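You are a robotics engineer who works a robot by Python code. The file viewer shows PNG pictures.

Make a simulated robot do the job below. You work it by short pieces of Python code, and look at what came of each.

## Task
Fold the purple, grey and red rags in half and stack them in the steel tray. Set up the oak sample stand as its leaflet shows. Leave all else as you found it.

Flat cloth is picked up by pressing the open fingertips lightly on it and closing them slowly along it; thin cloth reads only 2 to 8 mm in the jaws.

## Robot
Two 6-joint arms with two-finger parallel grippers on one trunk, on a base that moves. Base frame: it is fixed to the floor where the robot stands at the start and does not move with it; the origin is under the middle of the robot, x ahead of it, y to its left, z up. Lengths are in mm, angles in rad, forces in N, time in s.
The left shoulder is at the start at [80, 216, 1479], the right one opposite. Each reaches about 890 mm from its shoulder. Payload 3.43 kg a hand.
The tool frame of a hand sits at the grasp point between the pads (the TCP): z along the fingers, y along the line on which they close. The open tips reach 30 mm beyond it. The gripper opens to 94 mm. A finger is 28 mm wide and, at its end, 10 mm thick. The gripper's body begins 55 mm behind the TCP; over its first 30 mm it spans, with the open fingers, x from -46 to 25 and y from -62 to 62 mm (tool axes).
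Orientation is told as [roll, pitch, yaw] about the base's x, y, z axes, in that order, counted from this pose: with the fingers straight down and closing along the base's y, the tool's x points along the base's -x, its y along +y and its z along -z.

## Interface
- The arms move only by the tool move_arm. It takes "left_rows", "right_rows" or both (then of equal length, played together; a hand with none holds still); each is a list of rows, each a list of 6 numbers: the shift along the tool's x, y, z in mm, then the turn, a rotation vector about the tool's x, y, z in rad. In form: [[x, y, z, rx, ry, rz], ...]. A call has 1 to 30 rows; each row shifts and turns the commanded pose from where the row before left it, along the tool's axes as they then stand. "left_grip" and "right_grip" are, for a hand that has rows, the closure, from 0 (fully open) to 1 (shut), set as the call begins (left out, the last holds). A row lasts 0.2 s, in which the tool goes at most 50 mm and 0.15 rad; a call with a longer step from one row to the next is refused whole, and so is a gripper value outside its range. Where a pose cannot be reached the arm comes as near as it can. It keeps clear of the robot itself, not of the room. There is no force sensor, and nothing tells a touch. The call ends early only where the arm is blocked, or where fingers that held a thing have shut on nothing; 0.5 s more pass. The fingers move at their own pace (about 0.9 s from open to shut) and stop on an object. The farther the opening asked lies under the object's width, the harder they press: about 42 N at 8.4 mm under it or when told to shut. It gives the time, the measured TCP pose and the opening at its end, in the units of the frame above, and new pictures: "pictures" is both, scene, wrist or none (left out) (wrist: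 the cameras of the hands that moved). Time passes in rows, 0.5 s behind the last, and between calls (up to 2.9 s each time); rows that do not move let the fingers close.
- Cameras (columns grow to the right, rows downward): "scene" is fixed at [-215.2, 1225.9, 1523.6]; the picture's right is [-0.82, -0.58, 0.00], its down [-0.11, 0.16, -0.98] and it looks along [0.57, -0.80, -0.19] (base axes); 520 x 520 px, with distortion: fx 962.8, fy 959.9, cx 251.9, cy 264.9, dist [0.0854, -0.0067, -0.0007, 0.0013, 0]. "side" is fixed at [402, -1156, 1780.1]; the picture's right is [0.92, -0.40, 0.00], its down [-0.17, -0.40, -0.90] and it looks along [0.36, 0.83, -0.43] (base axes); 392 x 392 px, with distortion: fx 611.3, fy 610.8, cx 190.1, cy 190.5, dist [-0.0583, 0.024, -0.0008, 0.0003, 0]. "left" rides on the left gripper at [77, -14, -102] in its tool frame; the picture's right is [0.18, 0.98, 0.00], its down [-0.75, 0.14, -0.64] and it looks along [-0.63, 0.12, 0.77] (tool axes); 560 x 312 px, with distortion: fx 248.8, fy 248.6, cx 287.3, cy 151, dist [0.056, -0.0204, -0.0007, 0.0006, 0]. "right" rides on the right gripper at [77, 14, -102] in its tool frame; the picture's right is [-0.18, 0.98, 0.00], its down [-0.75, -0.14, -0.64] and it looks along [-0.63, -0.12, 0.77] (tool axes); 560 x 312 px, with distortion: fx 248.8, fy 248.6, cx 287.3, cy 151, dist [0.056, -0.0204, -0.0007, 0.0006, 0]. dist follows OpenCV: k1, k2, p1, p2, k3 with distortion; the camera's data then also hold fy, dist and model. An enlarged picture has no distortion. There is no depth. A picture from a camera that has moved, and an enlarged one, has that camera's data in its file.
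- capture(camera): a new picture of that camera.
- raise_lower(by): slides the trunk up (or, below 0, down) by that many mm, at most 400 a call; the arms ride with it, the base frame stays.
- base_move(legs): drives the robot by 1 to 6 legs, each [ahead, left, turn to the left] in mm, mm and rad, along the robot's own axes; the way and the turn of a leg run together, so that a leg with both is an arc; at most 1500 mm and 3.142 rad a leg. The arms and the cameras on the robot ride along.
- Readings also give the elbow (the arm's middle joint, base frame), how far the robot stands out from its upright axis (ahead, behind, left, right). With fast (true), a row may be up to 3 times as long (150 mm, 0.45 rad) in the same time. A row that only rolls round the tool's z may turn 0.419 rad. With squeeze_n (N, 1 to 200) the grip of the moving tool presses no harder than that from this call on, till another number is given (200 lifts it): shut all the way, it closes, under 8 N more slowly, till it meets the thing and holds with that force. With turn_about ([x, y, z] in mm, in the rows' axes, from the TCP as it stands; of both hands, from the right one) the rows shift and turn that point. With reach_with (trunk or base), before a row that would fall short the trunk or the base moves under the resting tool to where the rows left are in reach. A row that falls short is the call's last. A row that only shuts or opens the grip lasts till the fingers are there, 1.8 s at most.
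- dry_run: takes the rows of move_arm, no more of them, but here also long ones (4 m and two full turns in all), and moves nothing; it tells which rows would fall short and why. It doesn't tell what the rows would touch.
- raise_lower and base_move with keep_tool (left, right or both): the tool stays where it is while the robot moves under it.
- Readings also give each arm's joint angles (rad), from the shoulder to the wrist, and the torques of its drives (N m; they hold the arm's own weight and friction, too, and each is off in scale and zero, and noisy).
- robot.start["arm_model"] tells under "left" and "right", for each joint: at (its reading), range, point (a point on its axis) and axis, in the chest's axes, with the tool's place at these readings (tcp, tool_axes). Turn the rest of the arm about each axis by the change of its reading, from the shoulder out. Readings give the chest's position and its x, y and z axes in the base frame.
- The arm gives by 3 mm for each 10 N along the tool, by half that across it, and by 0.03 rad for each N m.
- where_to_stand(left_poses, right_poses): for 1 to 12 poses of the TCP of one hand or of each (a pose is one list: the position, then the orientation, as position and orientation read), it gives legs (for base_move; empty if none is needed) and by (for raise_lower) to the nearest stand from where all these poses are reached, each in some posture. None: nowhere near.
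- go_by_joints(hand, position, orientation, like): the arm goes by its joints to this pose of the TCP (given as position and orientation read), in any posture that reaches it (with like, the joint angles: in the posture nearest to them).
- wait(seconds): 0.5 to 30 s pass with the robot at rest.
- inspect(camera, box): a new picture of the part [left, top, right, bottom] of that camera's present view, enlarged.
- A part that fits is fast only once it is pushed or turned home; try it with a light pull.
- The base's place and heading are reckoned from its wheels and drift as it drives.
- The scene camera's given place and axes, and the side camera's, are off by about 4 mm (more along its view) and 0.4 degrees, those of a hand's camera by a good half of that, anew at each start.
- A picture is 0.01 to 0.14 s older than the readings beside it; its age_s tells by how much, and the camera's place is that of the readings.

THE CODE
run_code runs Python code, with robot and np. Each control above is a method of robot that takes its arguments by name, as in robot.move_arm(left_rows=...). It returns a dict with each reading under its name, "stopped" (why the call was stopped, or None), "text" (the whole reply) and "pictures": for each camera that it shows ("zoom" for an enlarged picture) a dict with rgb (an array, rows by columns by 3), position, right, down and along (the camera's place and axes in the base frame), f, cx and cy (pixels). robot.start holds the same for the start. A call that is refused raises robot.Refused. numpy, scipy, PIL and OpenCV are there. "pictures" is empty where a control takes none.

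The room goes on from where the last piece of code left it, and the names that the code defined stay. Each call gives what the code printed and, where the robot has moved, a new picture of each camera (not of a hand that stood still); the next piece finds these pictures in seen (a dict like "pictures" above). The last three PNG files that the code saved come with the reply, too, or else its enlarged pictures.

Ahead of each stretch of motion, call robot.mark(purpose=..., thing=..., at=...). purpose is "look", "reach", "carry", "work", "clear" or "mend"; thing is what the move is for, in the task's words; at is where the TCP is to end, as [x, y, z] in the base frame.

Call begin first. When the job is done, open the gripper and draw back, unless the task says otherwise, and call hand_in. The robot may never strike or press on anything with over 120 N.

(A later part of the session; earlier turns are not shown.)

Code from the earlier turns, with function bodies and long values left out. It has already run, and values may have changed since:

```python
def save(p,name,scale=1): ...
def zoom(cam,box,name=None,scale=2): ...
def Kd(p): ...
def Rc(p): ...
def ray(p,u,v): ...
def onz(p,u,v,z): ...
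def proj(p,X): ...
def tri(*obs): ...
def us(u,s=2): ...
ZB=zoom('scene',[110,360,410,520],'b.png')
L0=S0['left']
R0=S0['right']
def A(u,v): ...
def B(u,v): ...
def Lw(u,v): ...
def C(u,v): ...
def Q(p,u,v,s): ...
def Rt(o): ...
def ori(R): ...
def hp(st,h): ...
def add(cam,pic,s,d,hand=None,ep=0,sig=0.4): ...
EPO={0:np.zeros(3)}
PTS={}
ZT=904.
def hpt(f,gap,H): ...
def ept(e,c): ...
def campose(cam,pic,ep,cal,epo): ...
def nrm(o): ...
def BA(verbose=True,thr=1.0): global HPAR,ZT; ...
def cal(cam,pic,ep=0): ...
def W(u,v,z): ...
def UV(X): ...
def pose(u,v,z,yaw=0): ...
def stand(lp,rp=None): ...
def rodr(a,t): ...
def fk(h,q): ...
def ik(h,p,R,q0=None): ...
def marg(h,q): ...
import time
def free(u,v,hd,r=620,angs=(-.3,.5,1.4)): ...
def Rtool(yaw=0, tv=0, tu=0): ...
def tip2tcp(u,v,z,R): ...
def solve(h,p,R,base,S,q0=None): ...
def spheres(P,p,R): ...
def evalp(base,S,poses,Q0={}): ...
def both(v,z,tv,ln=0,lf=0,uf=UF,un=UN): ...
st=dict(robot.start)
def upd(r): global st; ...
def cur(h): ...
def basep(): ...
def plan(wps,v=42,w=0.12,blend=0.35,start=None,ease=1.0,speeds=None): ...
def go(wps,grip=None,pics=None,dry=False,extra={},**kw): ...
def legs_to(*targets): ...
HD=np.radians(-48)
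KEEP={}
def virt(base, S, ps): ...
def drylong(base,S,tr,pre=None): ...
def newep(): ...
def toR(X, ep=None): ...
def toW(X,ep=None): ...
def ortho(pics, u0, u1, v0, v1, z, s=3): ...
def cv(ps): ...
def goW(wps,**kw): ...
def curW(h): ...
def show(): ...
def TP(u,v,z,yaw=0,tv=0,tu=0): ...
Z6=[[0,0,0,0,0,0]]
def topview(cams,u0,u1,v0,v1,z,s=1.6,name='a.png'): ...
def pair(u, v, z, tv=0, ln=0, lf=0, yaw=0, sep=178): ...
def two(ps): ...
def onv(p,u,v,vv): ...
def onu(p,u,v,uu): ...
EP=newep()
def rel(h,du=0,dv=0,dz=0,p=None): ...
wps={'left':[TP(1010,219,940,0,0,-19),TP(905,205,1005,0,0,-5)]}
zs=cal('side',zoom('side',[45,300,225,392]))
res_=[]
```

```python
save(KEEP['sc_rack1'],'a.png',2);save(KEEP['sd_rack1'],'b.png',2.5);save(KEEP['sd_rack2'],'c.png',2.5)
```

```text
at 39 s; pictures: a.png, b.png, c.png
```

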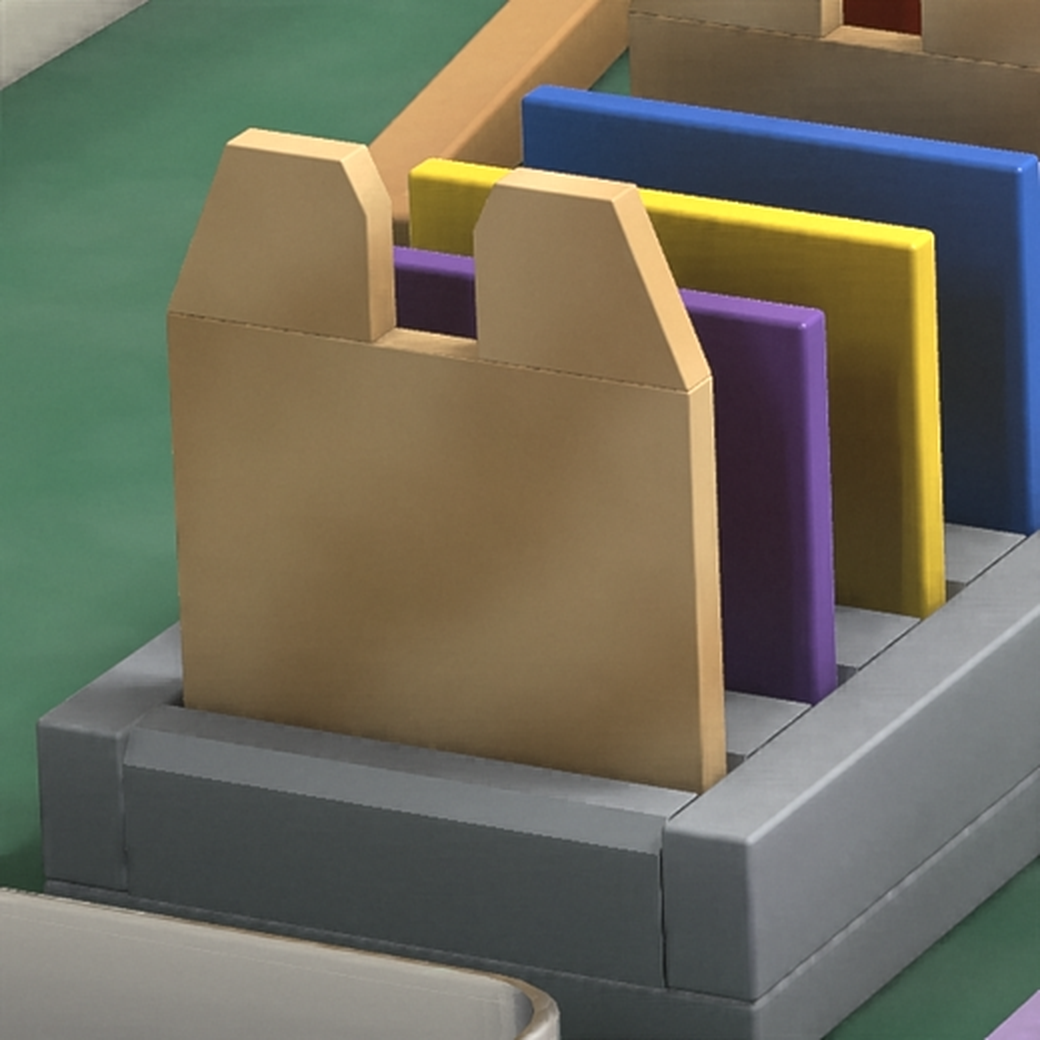

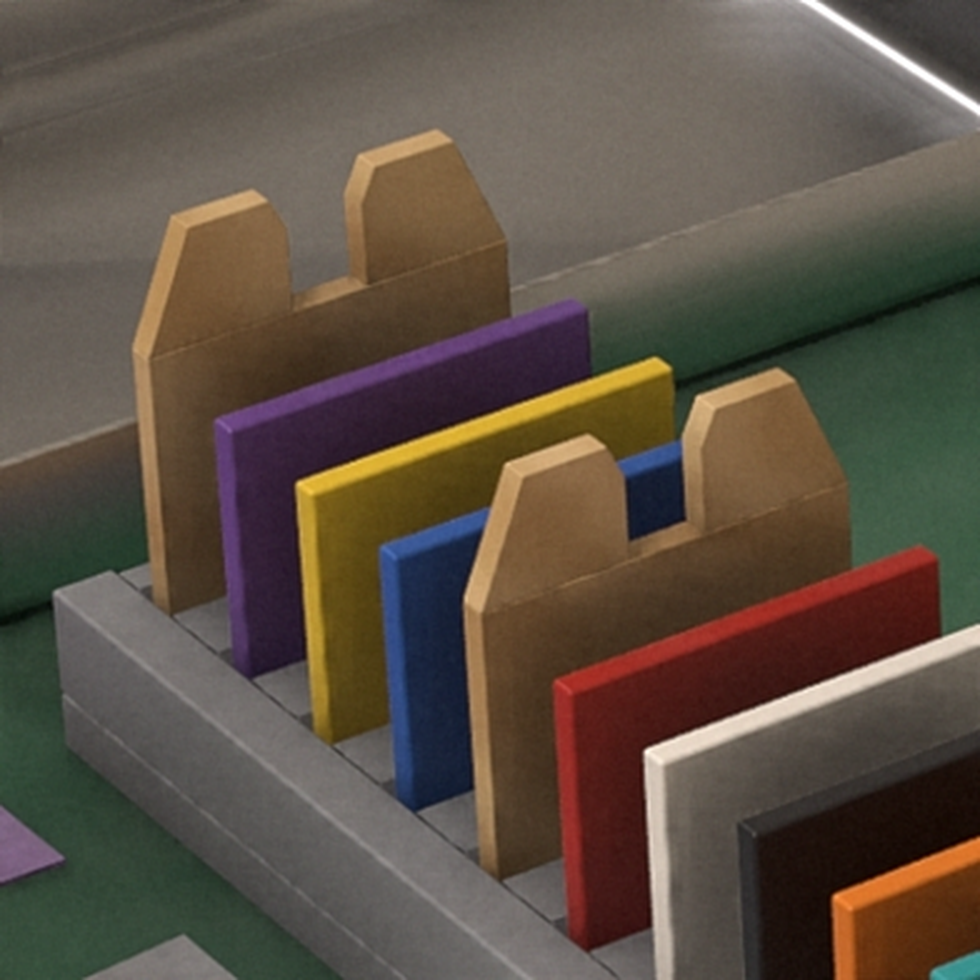

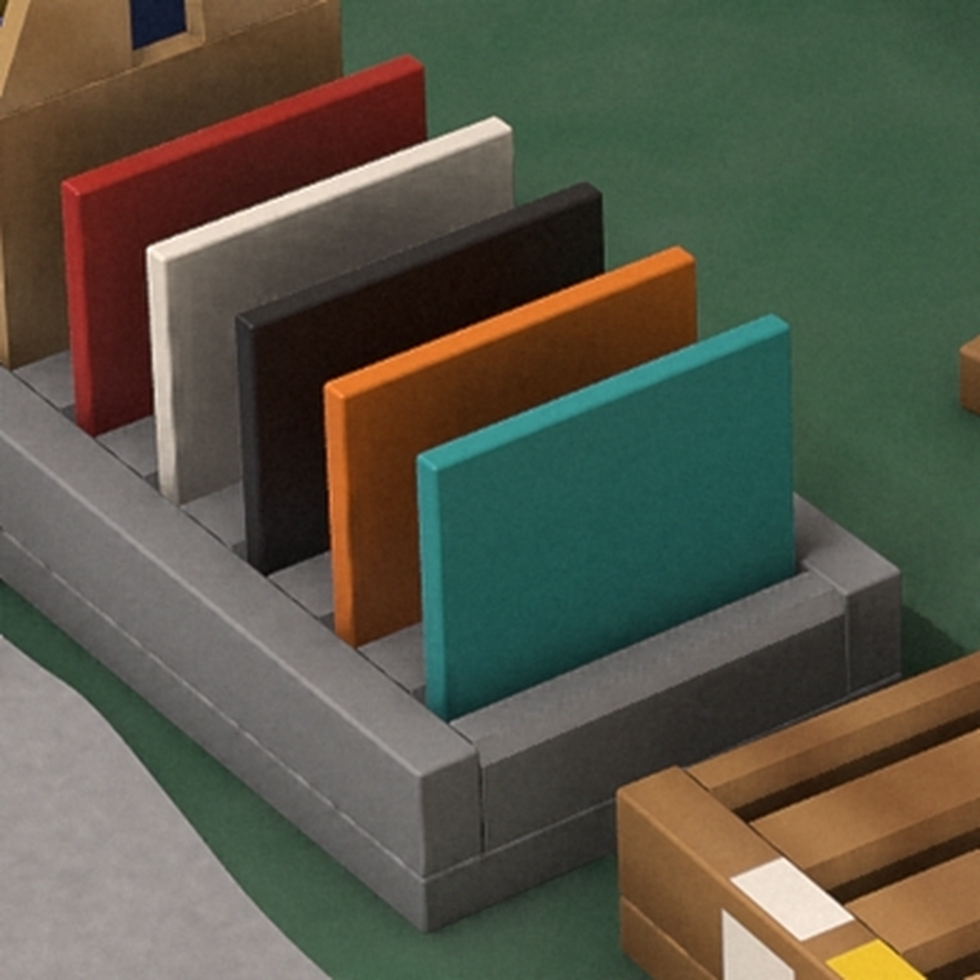

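```python
save(KEEP['sc_rack2'],'a.png',2);save(KEEP['sc_stand'],'b.png',2);save(KEEP['sd_st1'],'c.png',2.5)
```

```text
at 39 s; pictures: a.png, b.png, c.png
```

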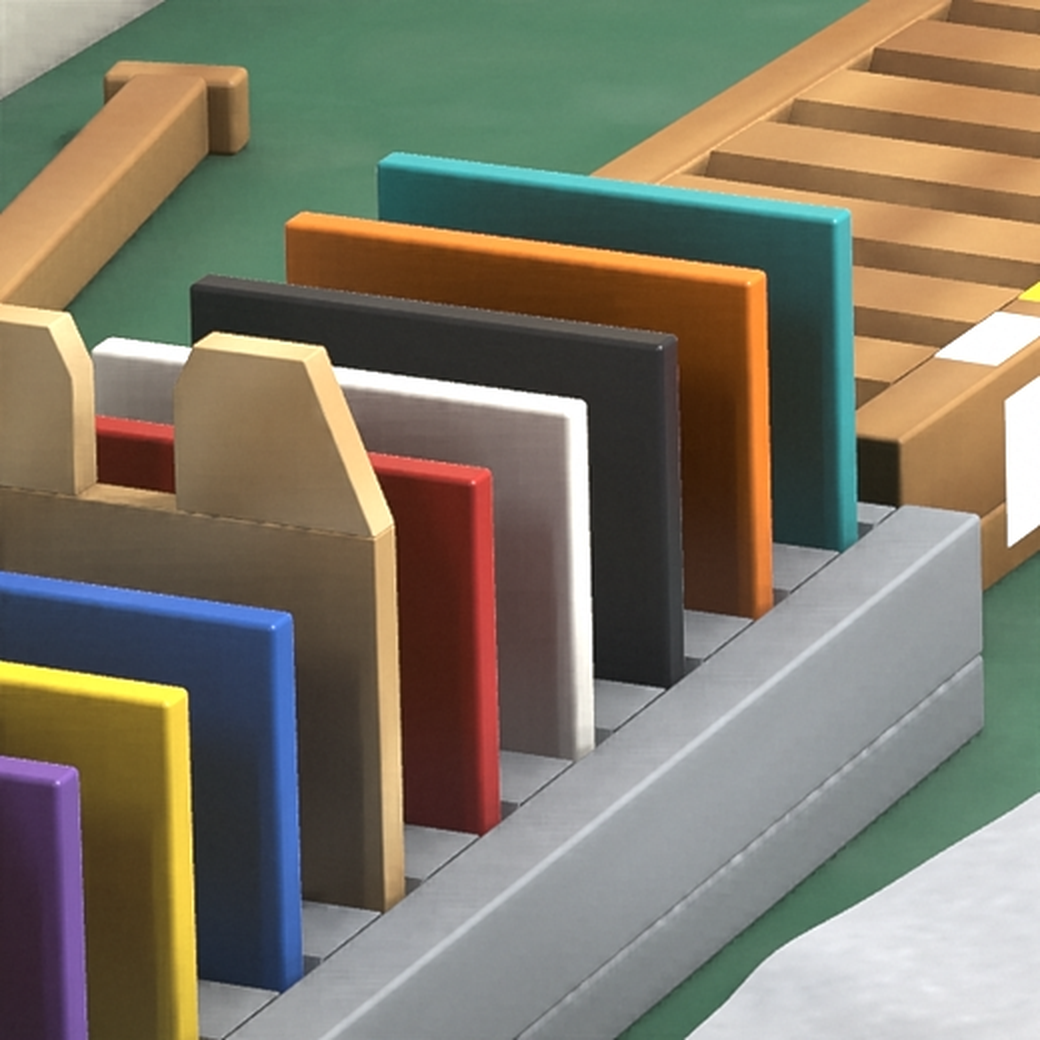

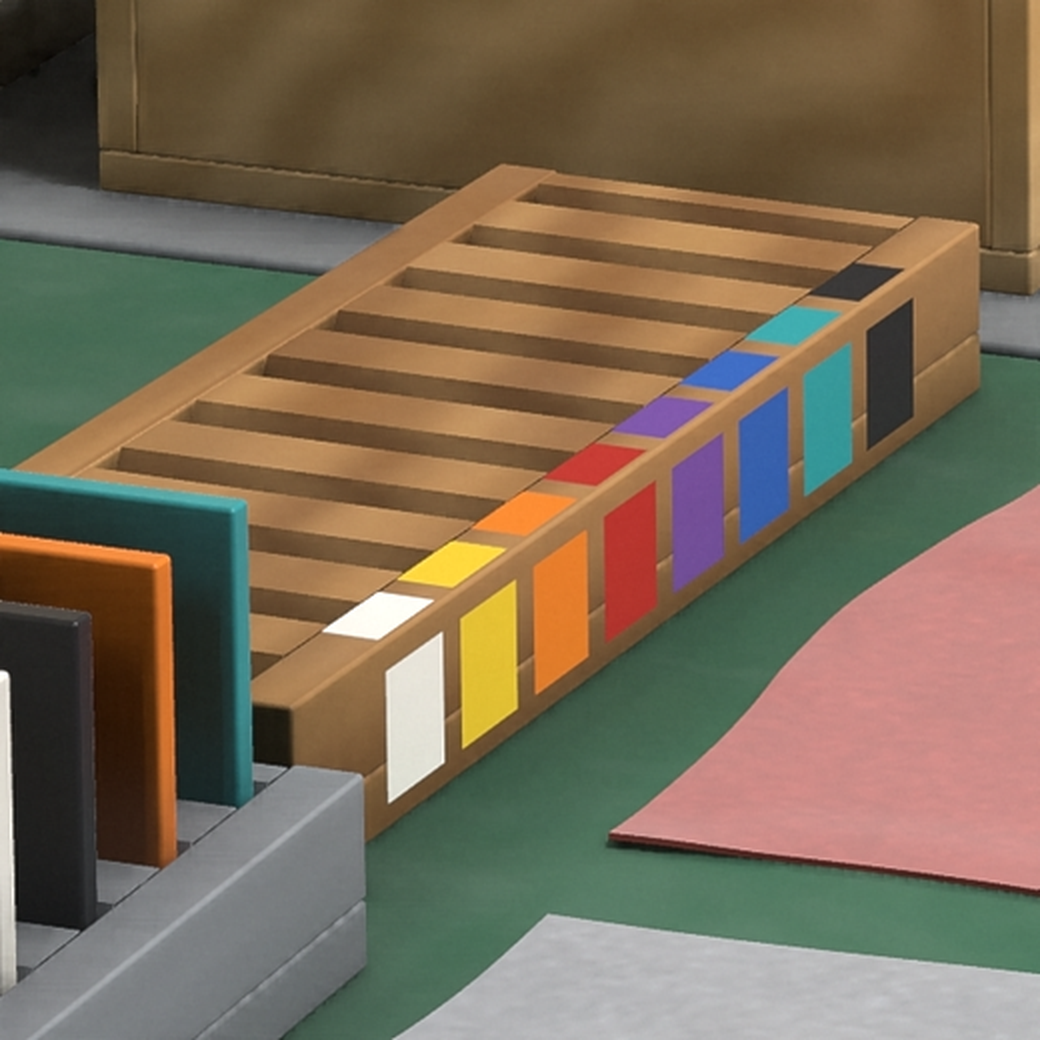

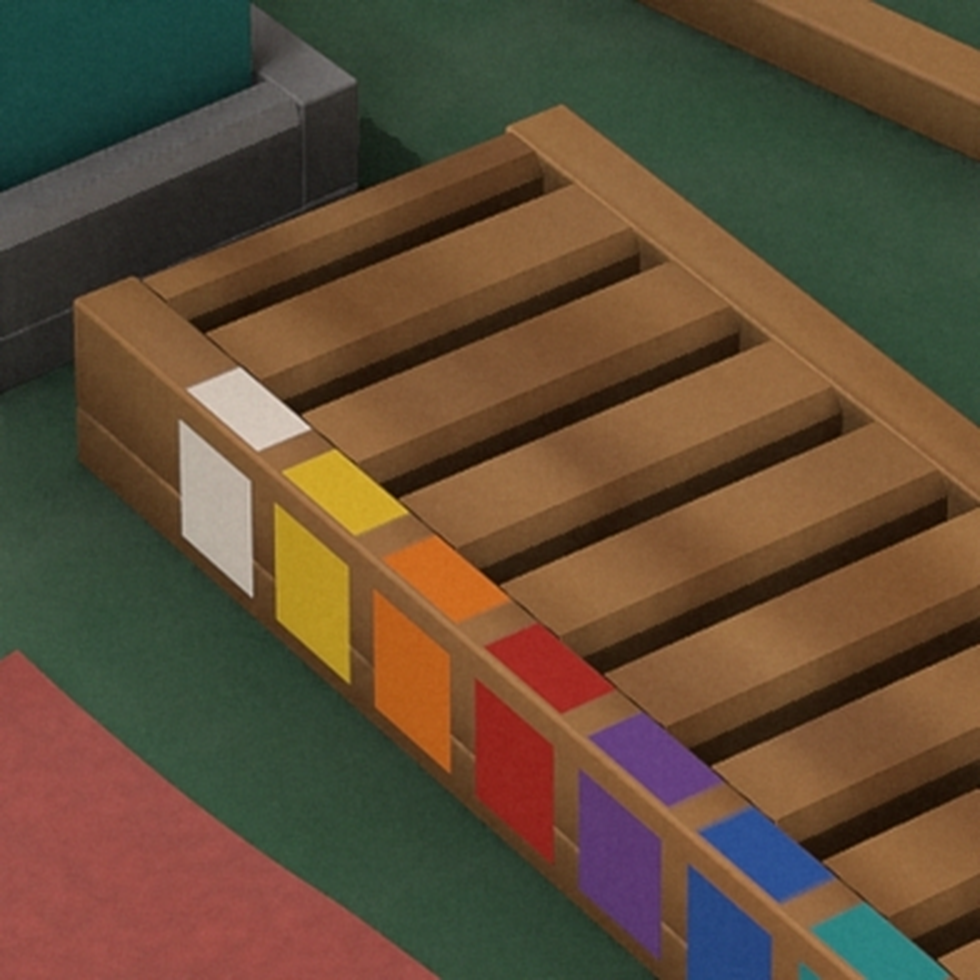

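```python
save(KEEP['sd_st2'],'a.png',2.5);save(KEEP['sd_bar1'],'b.png',2.5);save(KEEP['sd_bar2'],'c.png',2.5)
```

```text
at 39 s; pictures: a.png, b.png, c.png
```

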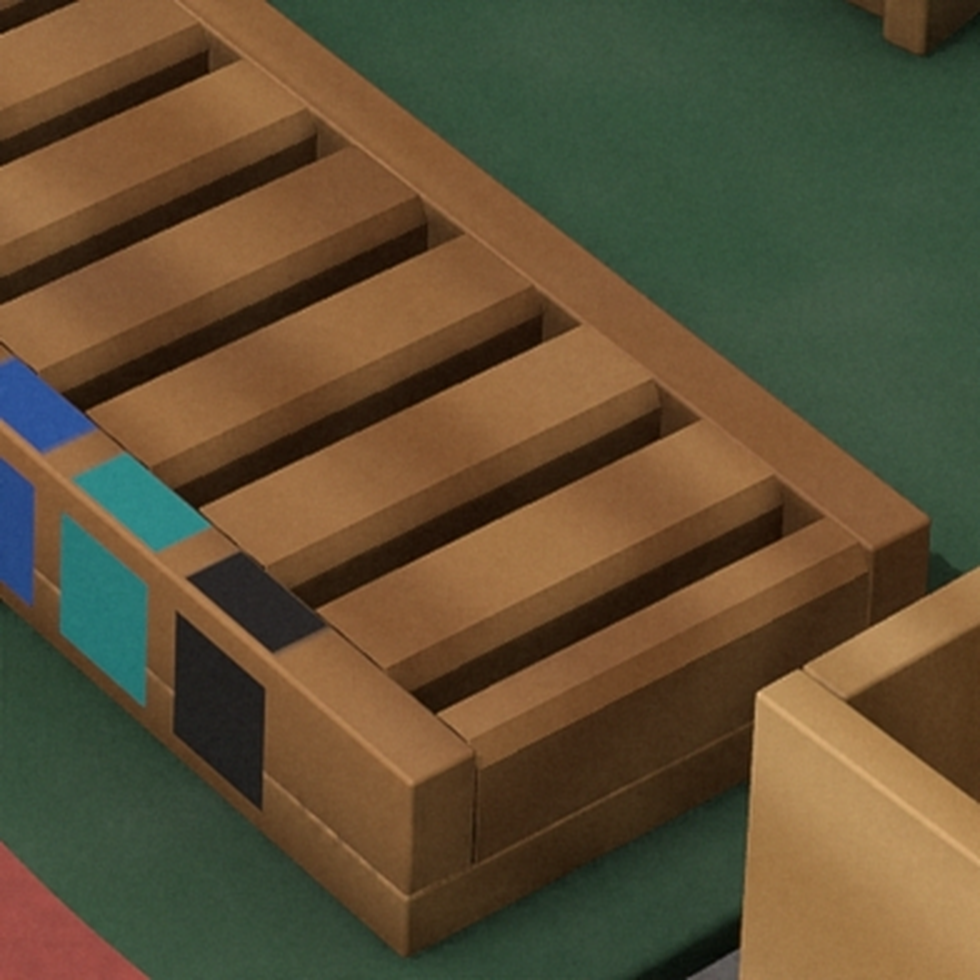

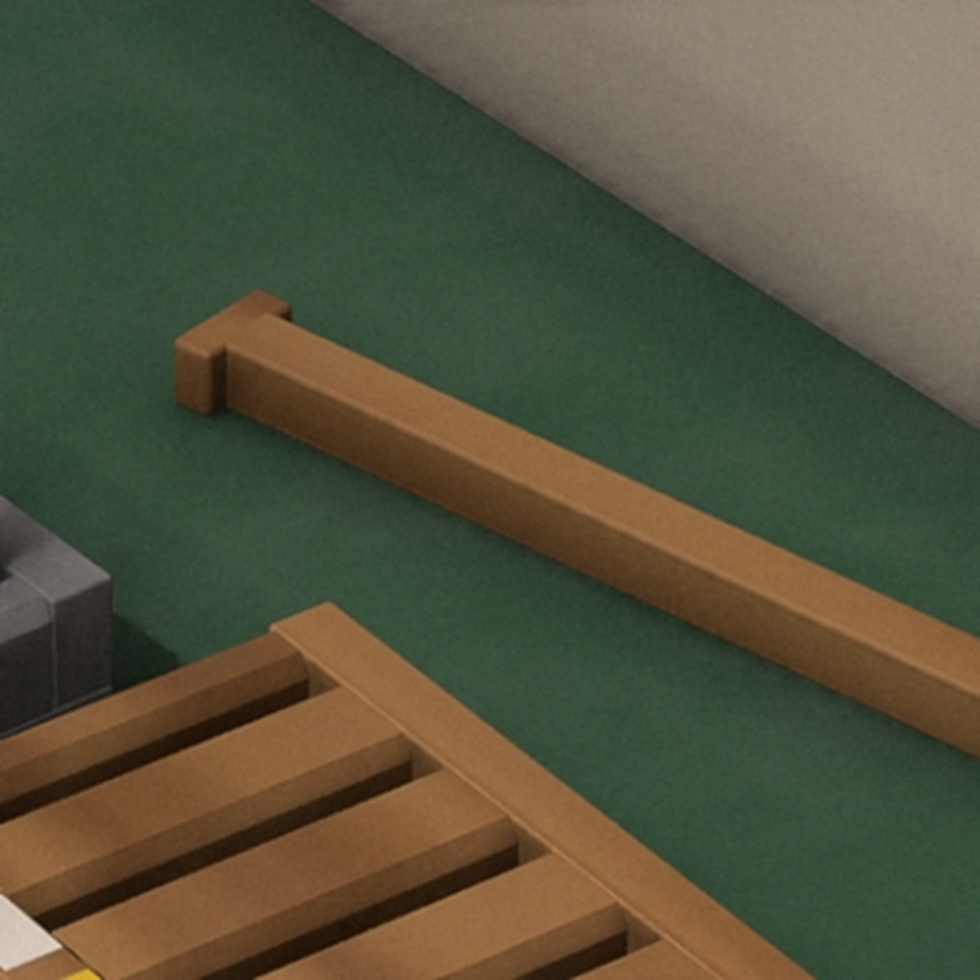

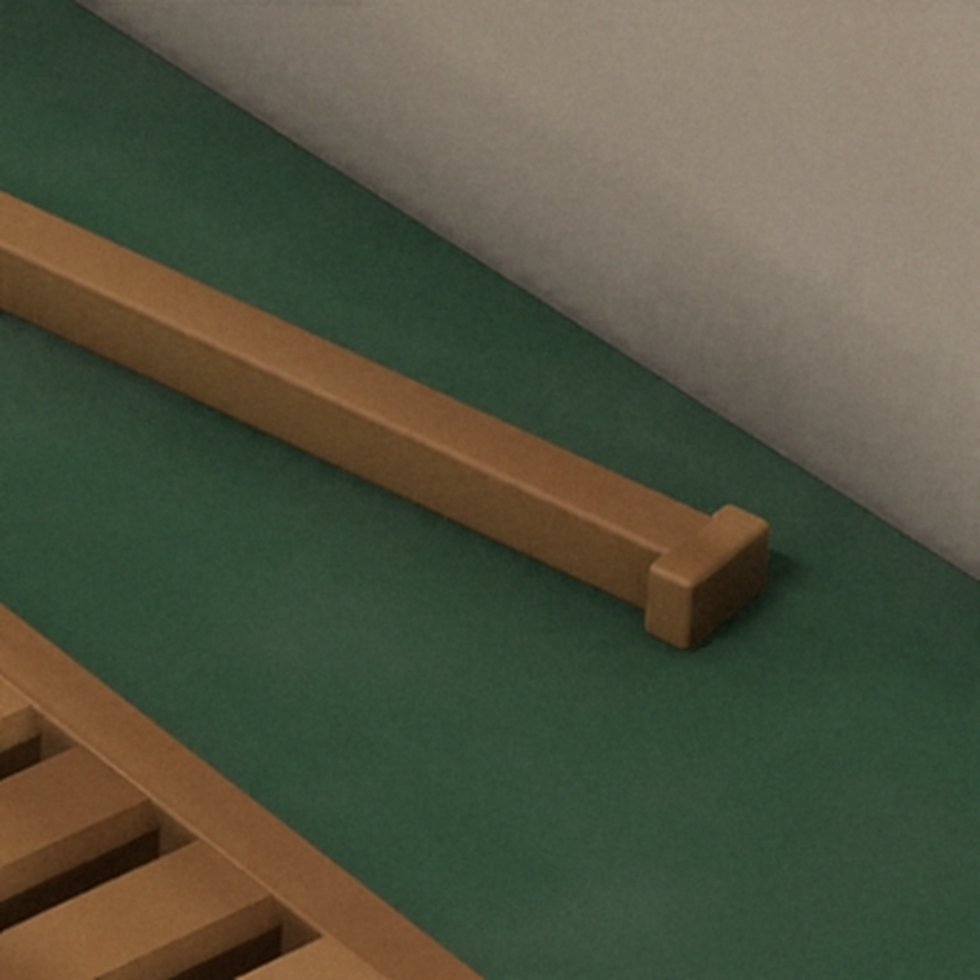

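```python
K=KEEP
add('scene',K['sc_rack1'],2,dict(W_A1=(613,200),W_A2=(635,184),W_A3=(497,186),W_A4=(517,169),W_A5=(343,160),W_A6=(366,145),W_A7=(228,144),W_A8=(249,128),W_As1=(689,392),W_As2=(711,376),W_kNL=(751,840)))
add('side',K['sd_rack1'],2.5,dict(W_A1=(171,217),W_A2=(188,229),W_A3=(252,190),W_A4=(267,203),W_A5=(358,155),W_A6=(372,167),W_A7=(436,129),W_A8=(451,141),W_As1=(133,346),W_As2=(150,358),W_kNL=(54,592),W_B1=(504,464),W_B2=(521,476),W_B3=(589,434),W_B4=(604,446)))
add('scene',K['sc_rack2'],2,dict(W_B1=(306,362),W_B2=(326,346),W_B3=(194,347),W_B4=(213,333),W_kNR=(979,515),W_kNRb=(985,728)))
add('side',K['sd_rack2'],2.5,dict(W_kNR=(421,775),W_kNRb=(427,934)))
add('scene',K['sc_stand'],2,dict(W_wTL=(386,669),W_wTR=(443,631),W_wBL=(388,803),W_wBR=(445,763),W_wtFL=(379,640),W_wtFR=(434,600),W_wtBL=(322,632),W_wtBR=(382,592),W_kTL=(866,330),W_kTR=(913,298),W_kBL=(868,451),W_kBR=(913,417),W_yTL=(461,620),W_yBL=(463,749),W_yTR=(516,581),W_yBR=(518,710),W_oFR=(503,163),W_oNR=(978,223),W_oNL=(291,711),W_oNRb=(980,391)),sig=.3)
add('side',K['sd_st1'],2.5,dict(W_wTL=(179,420),W_wTR=(251,481),W_wBL=(181,537),W_wBR=(253,598),W_wtFL=(187,390),W_wtFR=(258,450),W_wtBL=(240,367),W_wtBR=(310,428),W_yTL=(274,503),W_yBL=(276,622),W_yTR=(349,566),W_yBR=(350,684),W_oNL=(75,301)),sig=.3)
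add('side',K['sd_st2'],2.5,dict(W_kTL=(175,610),W_kTR=(265,686),W_kBL=(174,732),W_kBR=(262,811),W_oFR=(930,518),W_oNR=(413,785),W_oNRb=(408,958)),sig=.3)
t0=time.time();BA(thr=.8);print(time.time()-t0)
for n in PTS:
    if n[0]=='W': print(n,UV(PTS[n]))
```

```text
rms 0.2001172300588709 ZT 900.7322125033529 H [ 23.8  39.1  21.5 -63.9   7.5  17.1 -48.6  13.3]
sd ZT 0.5395368490332763
scene [-0.2  2.3 -1.4] [0.12, -0.34, 0.23]
side [-0.8  2.5 -0.8] [-0.04, 0.17, -0.04]
left [-3.5  0.2  0.7] [-0.04, -0.1, -0.14]
right [0.3 0.6 6. ] [0.05, 0.31, 0.03]
ep 1 [ 0.8 -3.2] -0.28055323384322384
ep 2 [-1.7 -4.7] -0.2919599007939943
   scene T_gFR 0 [ 0.9 -0.2]
   side W_lBL 0 [-0.3  0.8]
   scene W_lBL 0 [-0.4 -0.8]
   side b-1 2 [ 0.9 -1. ]
6.0249998569488525
W_lBL [ 897.9   15.4 1234. ]
W_lBR [ 899.  -405.1 1233.7]
W_sFL [ 895.    30.8 1228.4]
W_sFR [ 894.8 -426.2 1227.9]
W_A1 [ 781.    93.8 1008.7]
W_A2 [ 781.3   87.9 1008.6]
W_A3 [ 797.8   93.9 1008.5]
W_A4 [ 797.9   88.4 1008.5]
W_A5 [ 820.    93.7 1008.8]
W_A6 [ 819.9   88.3 1008.8]
W_A7 [ 836.7   93.9 1008.8]
W_A8 [ 836.8   88.5 1008.7]
W_As1 [771.2  93.9 985. ]
W_As2 [771.4  88.1 984.9]
W_B1 [ 781.   -22.  1008.7]
W_B2 [ 781.   -27.7 1008.9]
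W_B3 [ 798.1  -22.  1008.7]
W_B4 [ 798.   -27.3 1008.8]
W_kBL [ 772.4 -446.4  903.8]
W_kBR [ 771.7 -468.2  903.7]
W_kNL [757.3 106.2 932.7]
W_kNR [ 757.9 -185.7  932.5]
W_kNRb [ 757.7 -185.7  899.2]
W_kTL [ 772.3 -446.3  927.7]
W_kTR [ 771.6 -468.1  927.7]
W_oFR [ 874.  -506.   932.6]
W_oNL [ 782.2 -209.9  932.1]
W_oNR [ 771.2 -502.3  932.4]
W_oNRb [ 771.3 -502.1  898.7]
W_wBL [ 779.9 -243.9  903.8]
W_wBR [ 779.2 -265.5  903.8]
W_wTL [ 780.  -244.   927.9]
W_wTR [ 779.2 -265.5  927.8]
W_wtBL [ 792.4 -244.3  933.2]
W_wtBR [ 791.  -266.   933.4]
W_wtFL [ 781.5 -244.1  933.2]
W_wtFR [ 780.8 -265.5  933.3]
W_yBL [ 778.8 -272.8  903.6]
W_yBR [ 778.1 -294.3  903.7]
W_yTL [ 778.9 -272.5  927.5]
W_yTR [ 778.1 -294.3  927.6]
at 39 s; pictures: none, as the robot has not moved
```

```python
def drive(*targets):
    global EP
    T=[tuple(UV(toR(W(u,v,0)))[:2])+(h-EPO[EP][2],) for u,v,h in targets]
    r=upd(robot.base_move(legs=legs_to(*T)));EP=newep();show();return r
robot.mark(purpose='reach',thing='grey rag',at=[float(x) for x in toR(W(723,-92,927))])
upd(robot.raise_lower(by=35))
r=drive((100,252,np.radians(-48.3)))
```

```text
left tip [ 725.5  -58.3 1036.6] rot [-0.2 -5.1  0.6] gap 22.1 tq [-0.78, 18.48, -0.59, 9.21, 0.0, 0.02, -0.09]
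right tip [ 506.  -119.9 1009.8] rot [-0.1  0.   0.5] gap 49.4 tq [0.05, 19.59, 0.87, 5.87, -0.09, -0.13, -0.08]
base [100.  255.7] -47.99 S 1424.4 t 42.3 stopped None
at 42 s; pictures: scene, right, left, side
```

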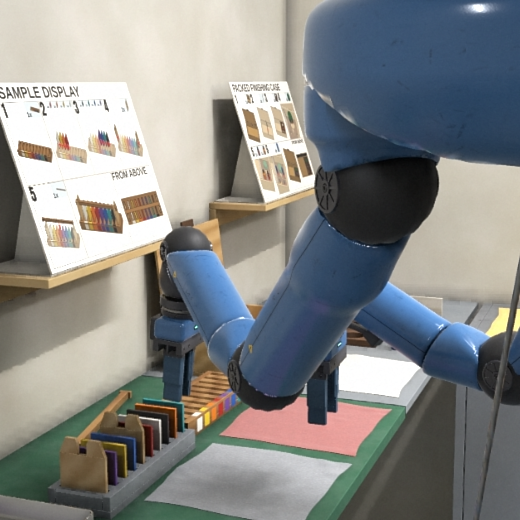

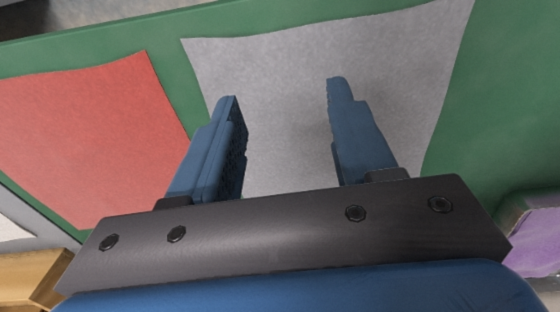

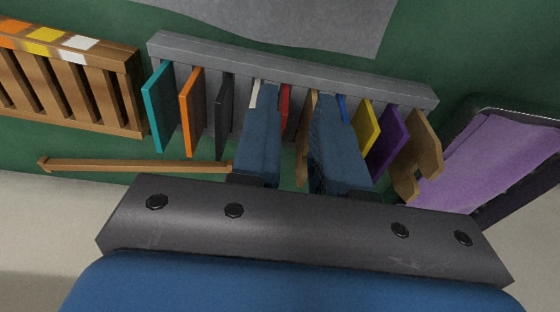

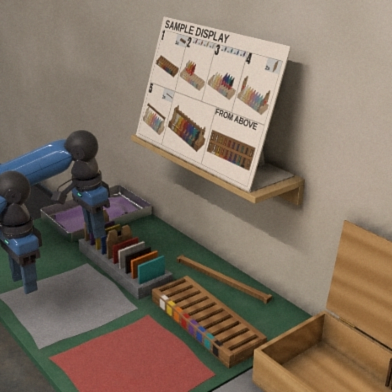

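```python
HL5=hp(st,'left');HR5=hp(st,'right');R5=seen['right'];L5=seen['left']
save(L5,'a.png',2);save(R5,'b.png',2);zoom('left',[390,90,560,230],'c.png',2);
```

```text
at 42 s; pictures: a.png, b.png, c.png
```

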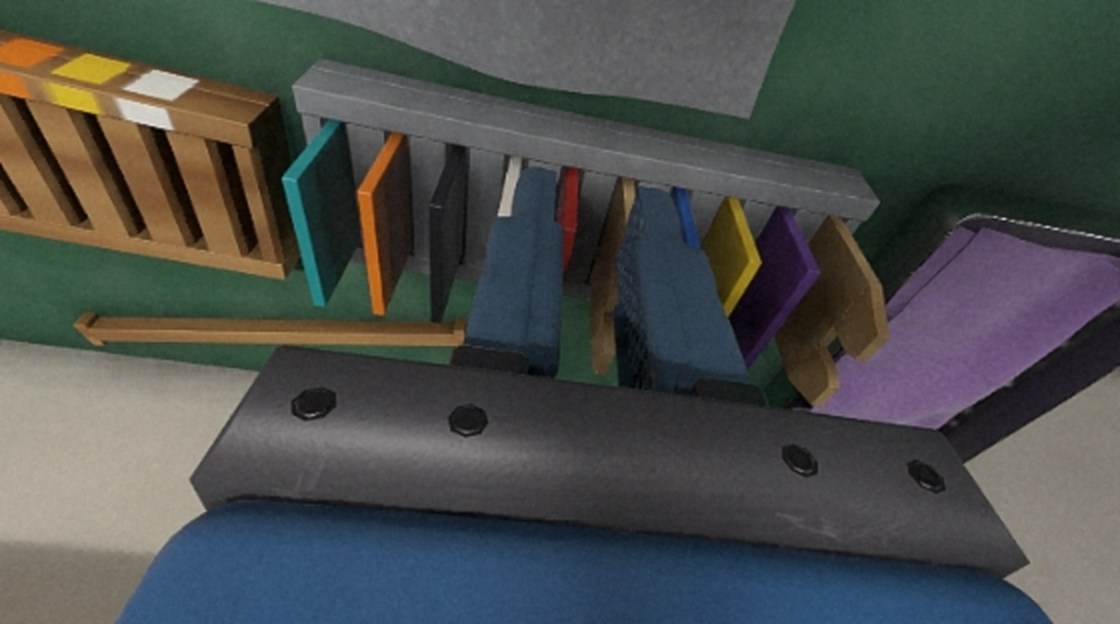

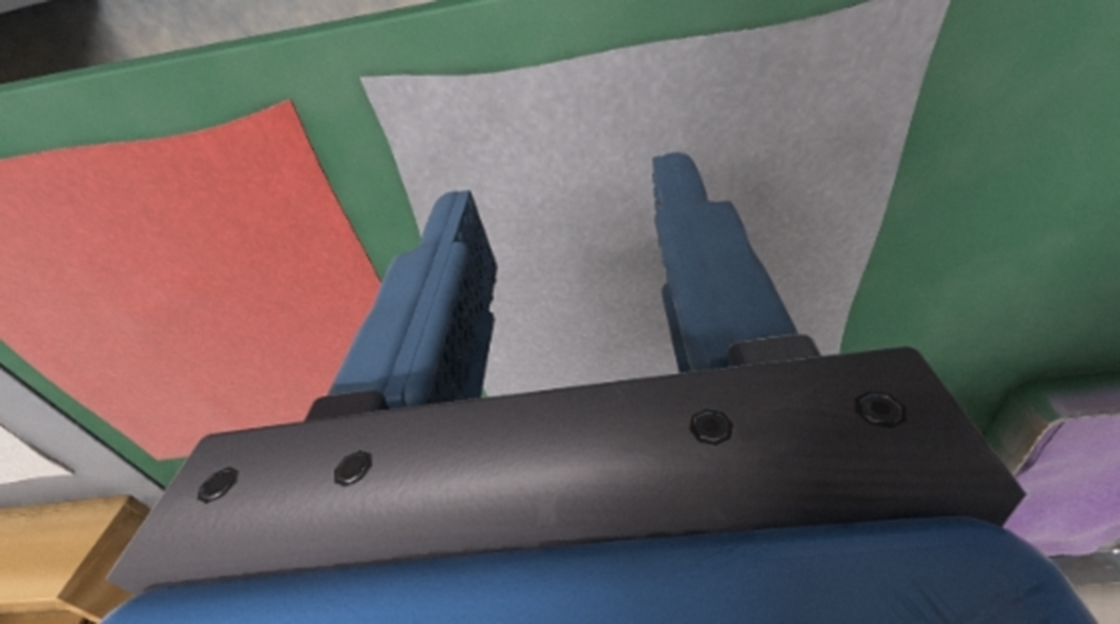

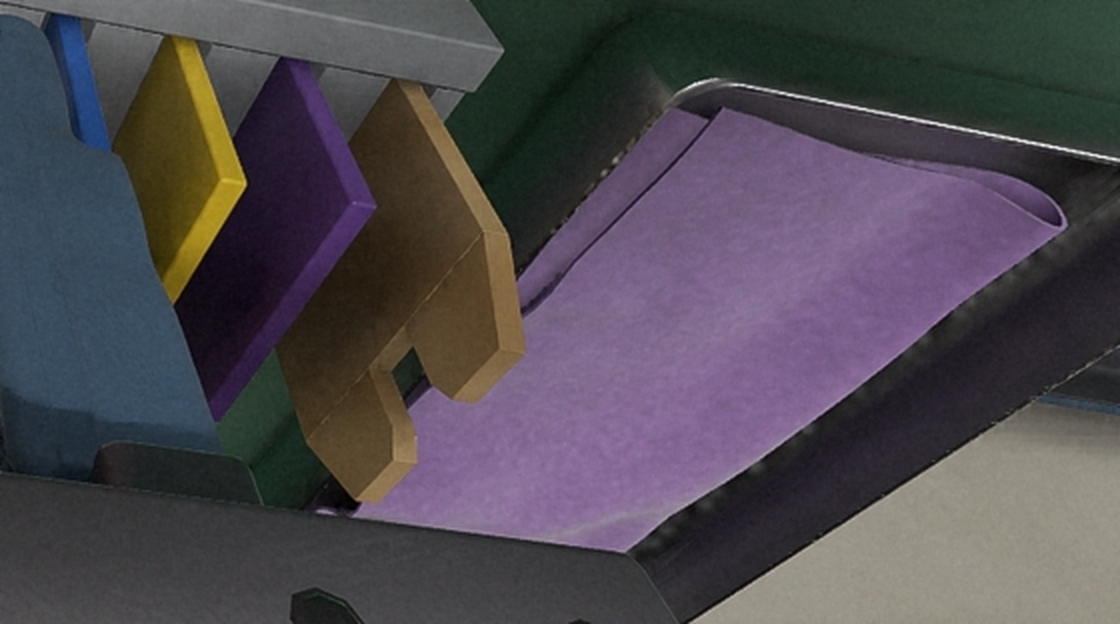

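```python
add('left',L5,2,dict(T_gFL=(750,118),W_kNL=(879,203),W_kNR=(293,88),W_oNL=(249,128),W_wBL=(197,79),W_wBR=(157,68),W_wTL=(172,101),W_wTR=(127,87)),ep=EP,sig=.6)
add('right',R5,2,dict(T_gNR=(360,77),T_rNL=(290,99),T_rFR=(158,461)),ep=EP,sig=.7)
BA(thr=1.);show()
F=(723,-91.5);N=(519,-84.5);YW=-1.8
wps={'left':[TP(*F,950,YW),TP(*F,908,YW),TP(*F,896.5,YW)],'right':[TP(*N,945,YW),TP(*N,908,YW),TP(*N,896.5,YW)]}
rr=goW(wps,dry=True,speeds=[35,25,5])
```

```text
rms 0.2561273599150321 ZT 900.5391398291882 H [ 23.8  39.2  21.6 -63.9   7.5  17.1 -48.7  13.3]
sd ZT 0.4968973208205825
scene [-0.   2.  -1.9] [0.11, -0.35, 0.22]
side [-0.9  2.3 -1.1] [-0.05, 0.18, -0.04]
left [-3.5  0.2  0.5] [-0.04, -0.13, -0.22]
right [0.3 0.6 5.9] [0.05, 0.32, 0.07]
ep 1 [ 0.6 -3.4] -0.24594120999515195
ep 2 [-1.6 -4.6] -0.3076478597398403
ep 3 [-3.5 -4.5] 0.010983217297803174
   side b-1 2 [ 0.9 -1. ]
   left W_wBL 3 [1.5 0.5]
   left W_wBR 3 [-1.   0.5]
   left W_wTR 3 [-1.6  0.7]
left tip [ 726.8  -55.3 1036.6] rot [-0.2 -5.1  0.9] gap 22.1 tq [-0.78, 18.48, -0.59, 9.21, 0.0, 0.02, -0.09]
right tip [ 507.6 -118.  1009.8] rot [-0.1  0.   0.8] gap 49.4 tq [0.05, 19.59, 0.87, 5.87, -0.09, -0.13, -0.08]
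base [100.  255.7] -47.99 S 1424.4 t 42.3 stopped None
8 rows: every row is in reach
at 42 s; pictures: scene, side
```

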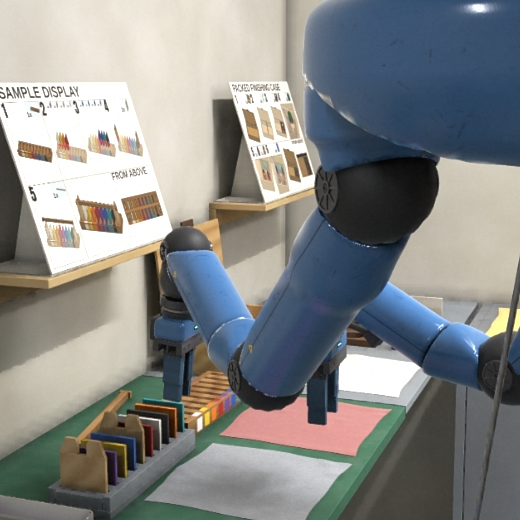

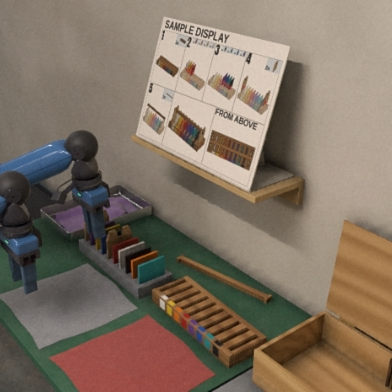

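```python
F=(721,-91.3);N=(519,-84.4)
wps={'left':[TP(*F,950,YW),TP(*F,908,YW),TP(*F,896.5,YW)],'right':[TP(*N,945,YW),TP(*N,908,YW),TP(*N,896.5,YW)]}
r=goW(wps,speeds=[32,22,5],grip={'left':50});show()
topview(['left','right'],460,780,-240,70,ZT,1.6,'a.png')
```

```text
left tip [719.5 -93.2 901.5] rot [ 0.1 -0.4 -1.8] gap 49.9 tq [-0.87, 16.12, -0.49, 6.83, 0.13, 0.21, -0.06]
right tip [517.  -86.4 901.3] rot [ 0.  -0.3 -1.9] gap 49.4 tq [-0.87, 15.13, 0.9, 4.24, 0.28, 0.06, -0.06]
base [ 99.9 255.6] -47.99 S 1424.6 t 44.4 stopped None
at 44 s; pictures: scene, right, left, side, a.png
```

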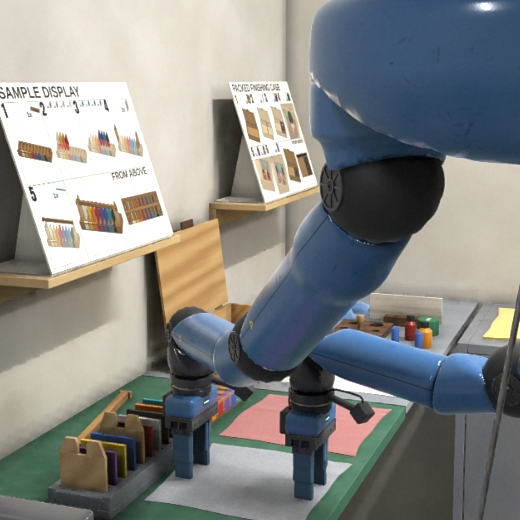

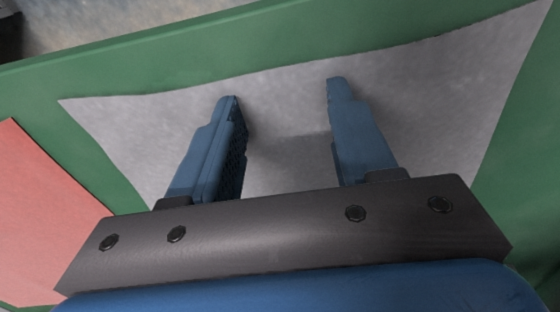

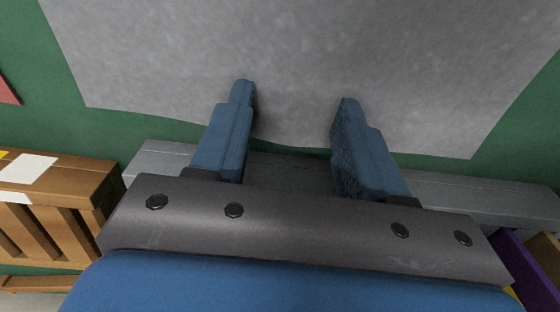

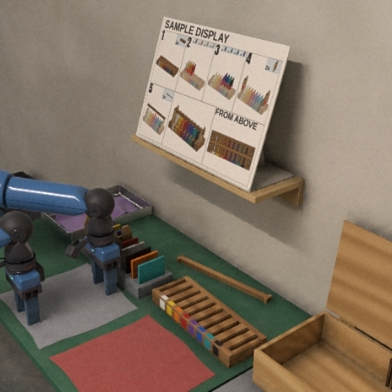

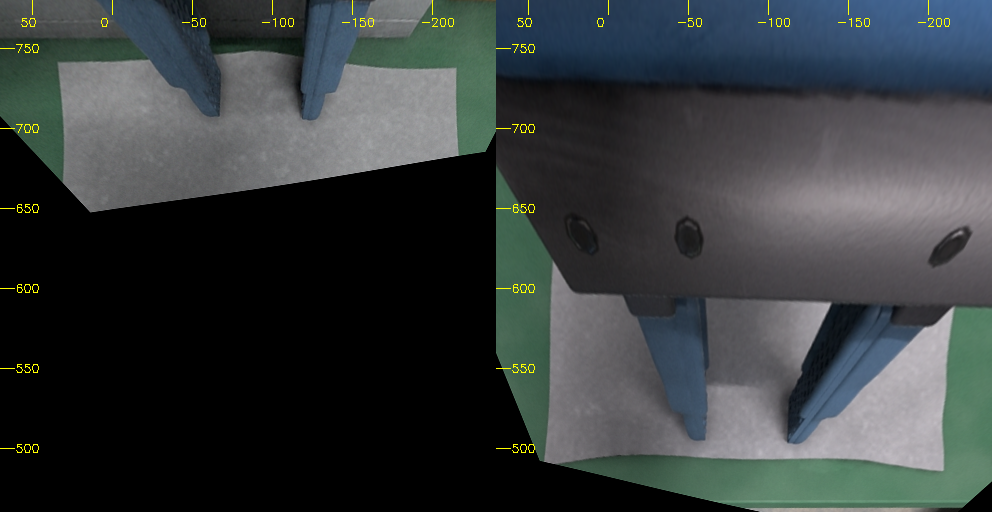

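```python
robot.mark(purpose='work',thing='grey rag',at=[float(x) for x in cur('left')[0]])
r=upd(robot.move_arm(left_rows=Z6,right_rows=Z6,left_grip=1,right_grip=1,squeeze_n=7.5));show()
zs=cal('side',zoom('side',[0,255,145,360]))
topview(['left','right',zs],460,780,-240,70,ZT,1.6,'a.png')
```

```text
left tip [719.4 -93.1 901.5] rot [-0.1 -0.5 -1.9] gap 11.5 tq [0.32, 15.69, -0.55, 6.09, -0.23, -0.26, -0.08]
right tip [517.9 -84.6 901.3] rot [ 0.1 -0.2 -1.6] gap 2.4 tq [1.5, 15.11, 1.19, 4.43, -0.53, 0.25, -0.1]
base [ 99.9 255.6] -47.99 S 1424.5 t 48.4 stopped None
at 48 s; pictures: scene, right, left, side, a.png
```

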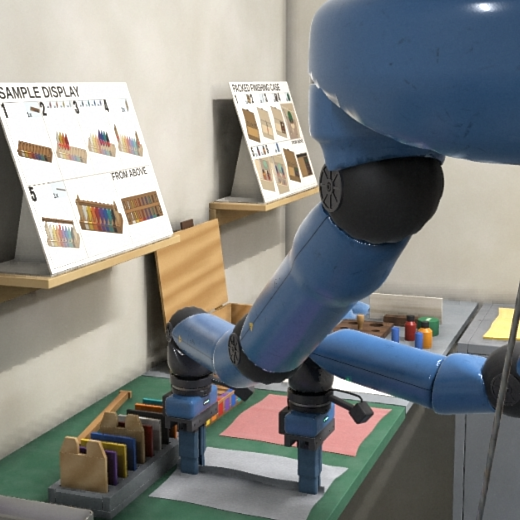

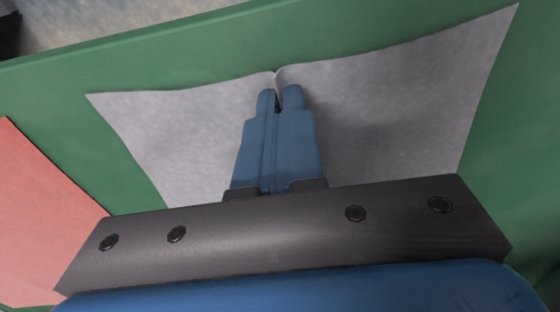

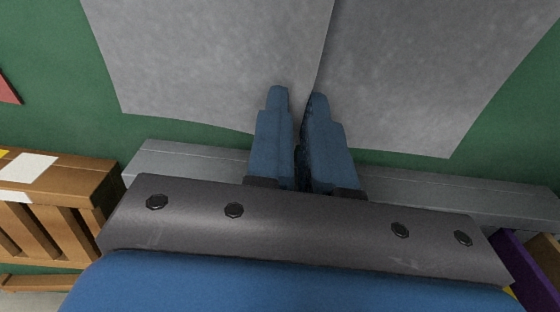

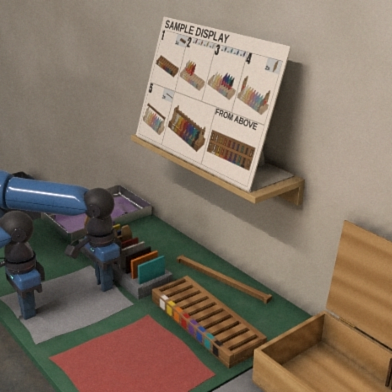

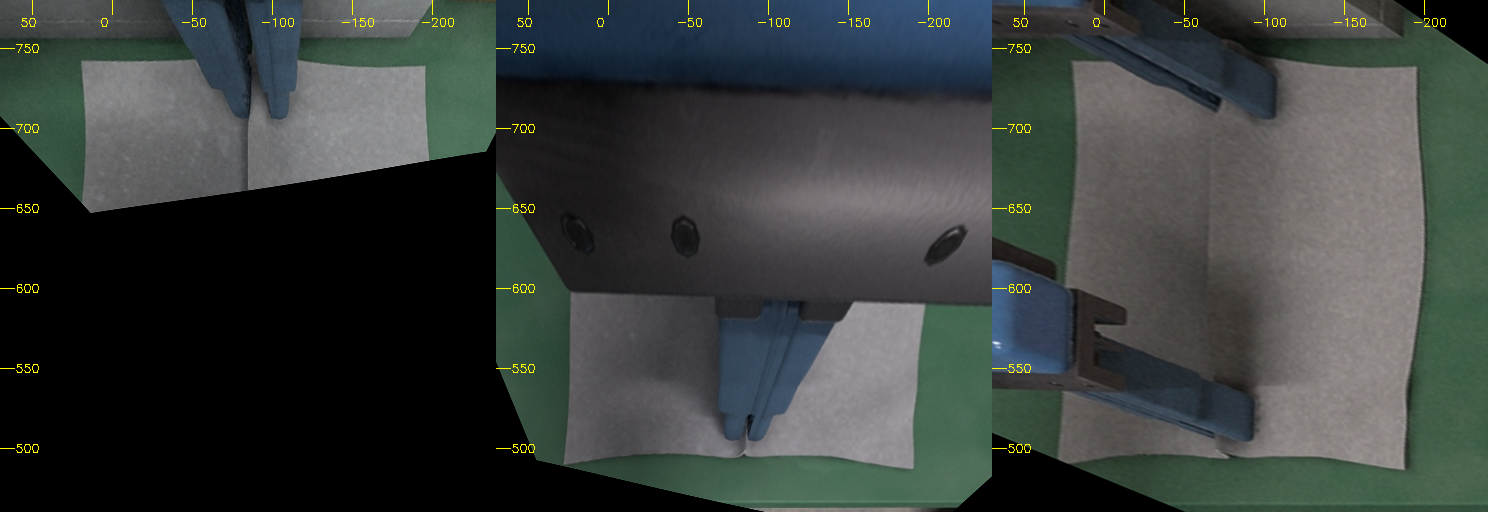

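```python
r=upd(robot.move_arm(left_rows=Z6,right_rows=Z6,left_grip=1,right_grip=1,squeeze_n=20));show()
zs=cal('side',zoom('side',[0,255,145,360]))
topview(['left','right',zs],460,780,-240,70,ZT,1.6,'a.png')
```

```text
left tip [719.4 -93.3 901.5] rot [-0.1 -0.4 -1.9] gap 10.1 tq [0.14, 15.66, -0.43, 6.05, -0.2, -0.32, -0.06]
right tip [517.9 -84.6 901.3] rot [ 0.2 -0.2 -1.6] gap 2.4 tq [1.71, 15.25, 0.92, 4.22, -0.73, 0.21, -0.06]
base [ 99.9 255.5] -47.99 S 1424.5 t 49.3 stopped None
at 49 s; pictures: scene, side, a.png
```

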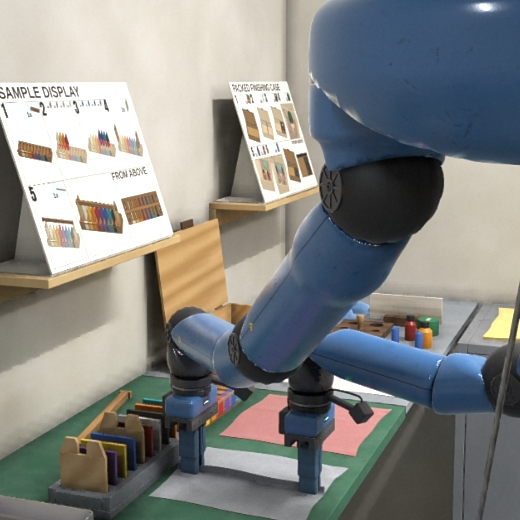

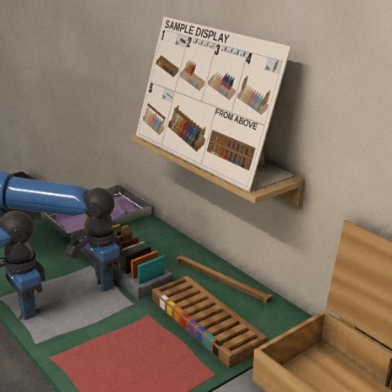

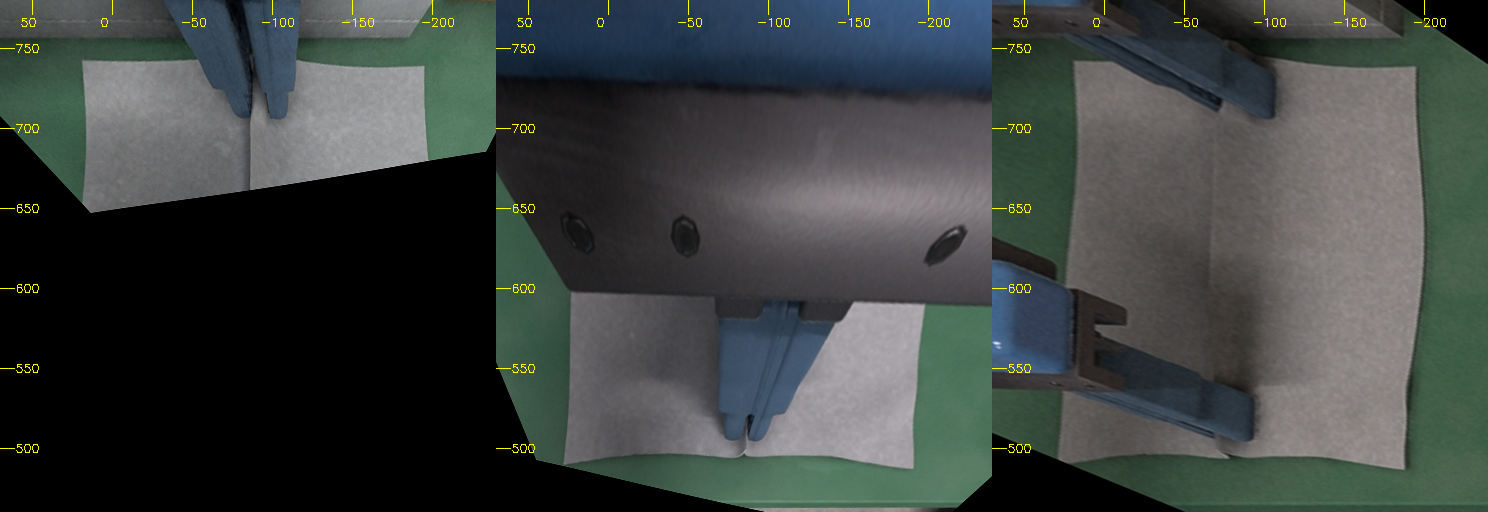

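```python
wps=two([pair(720,-92.5,950,0,0,0,-2.2,203),pair(720,-92,1015,0,10,4,-1.5,205),pair(719,-90,1055,0,16,7,0,206),pair(718,-88,1070,0,17,8,0,206)])
rr=goW(wps,dry=True,v=22)
if 'every row' in rr['text']:
    robot.mark(purpose='work',thing='grey rag',at=[float(x) for x in toR(wps['left'][-1][0])])
    r=goW(wps,v=22);show()
    zoom('side',[0,170,160,330],'a.png',2);
```

```text
9 rows: every row is in reach
left tip [ 717.9  -87.6 1066.6] rot [ 0.1 -7.5  0.2] gap 9.8 tq [1.32, 20.51, -0.47, 8.87, -0.59, 0.39, -0.09]
right tip [ 511.8  -89.  1065.1] rot [ -0.2 -17.1  -0.1] gap 2.4 tq [0.12, 17.01, 0.85, 5.59, 0.03, -0.26, 0.0]
base [ 99.9 255.6] -47.99 S 1424.4 t 51.6 stopped None
at 52 s; pictures: scene, right, left, side, a.png
```

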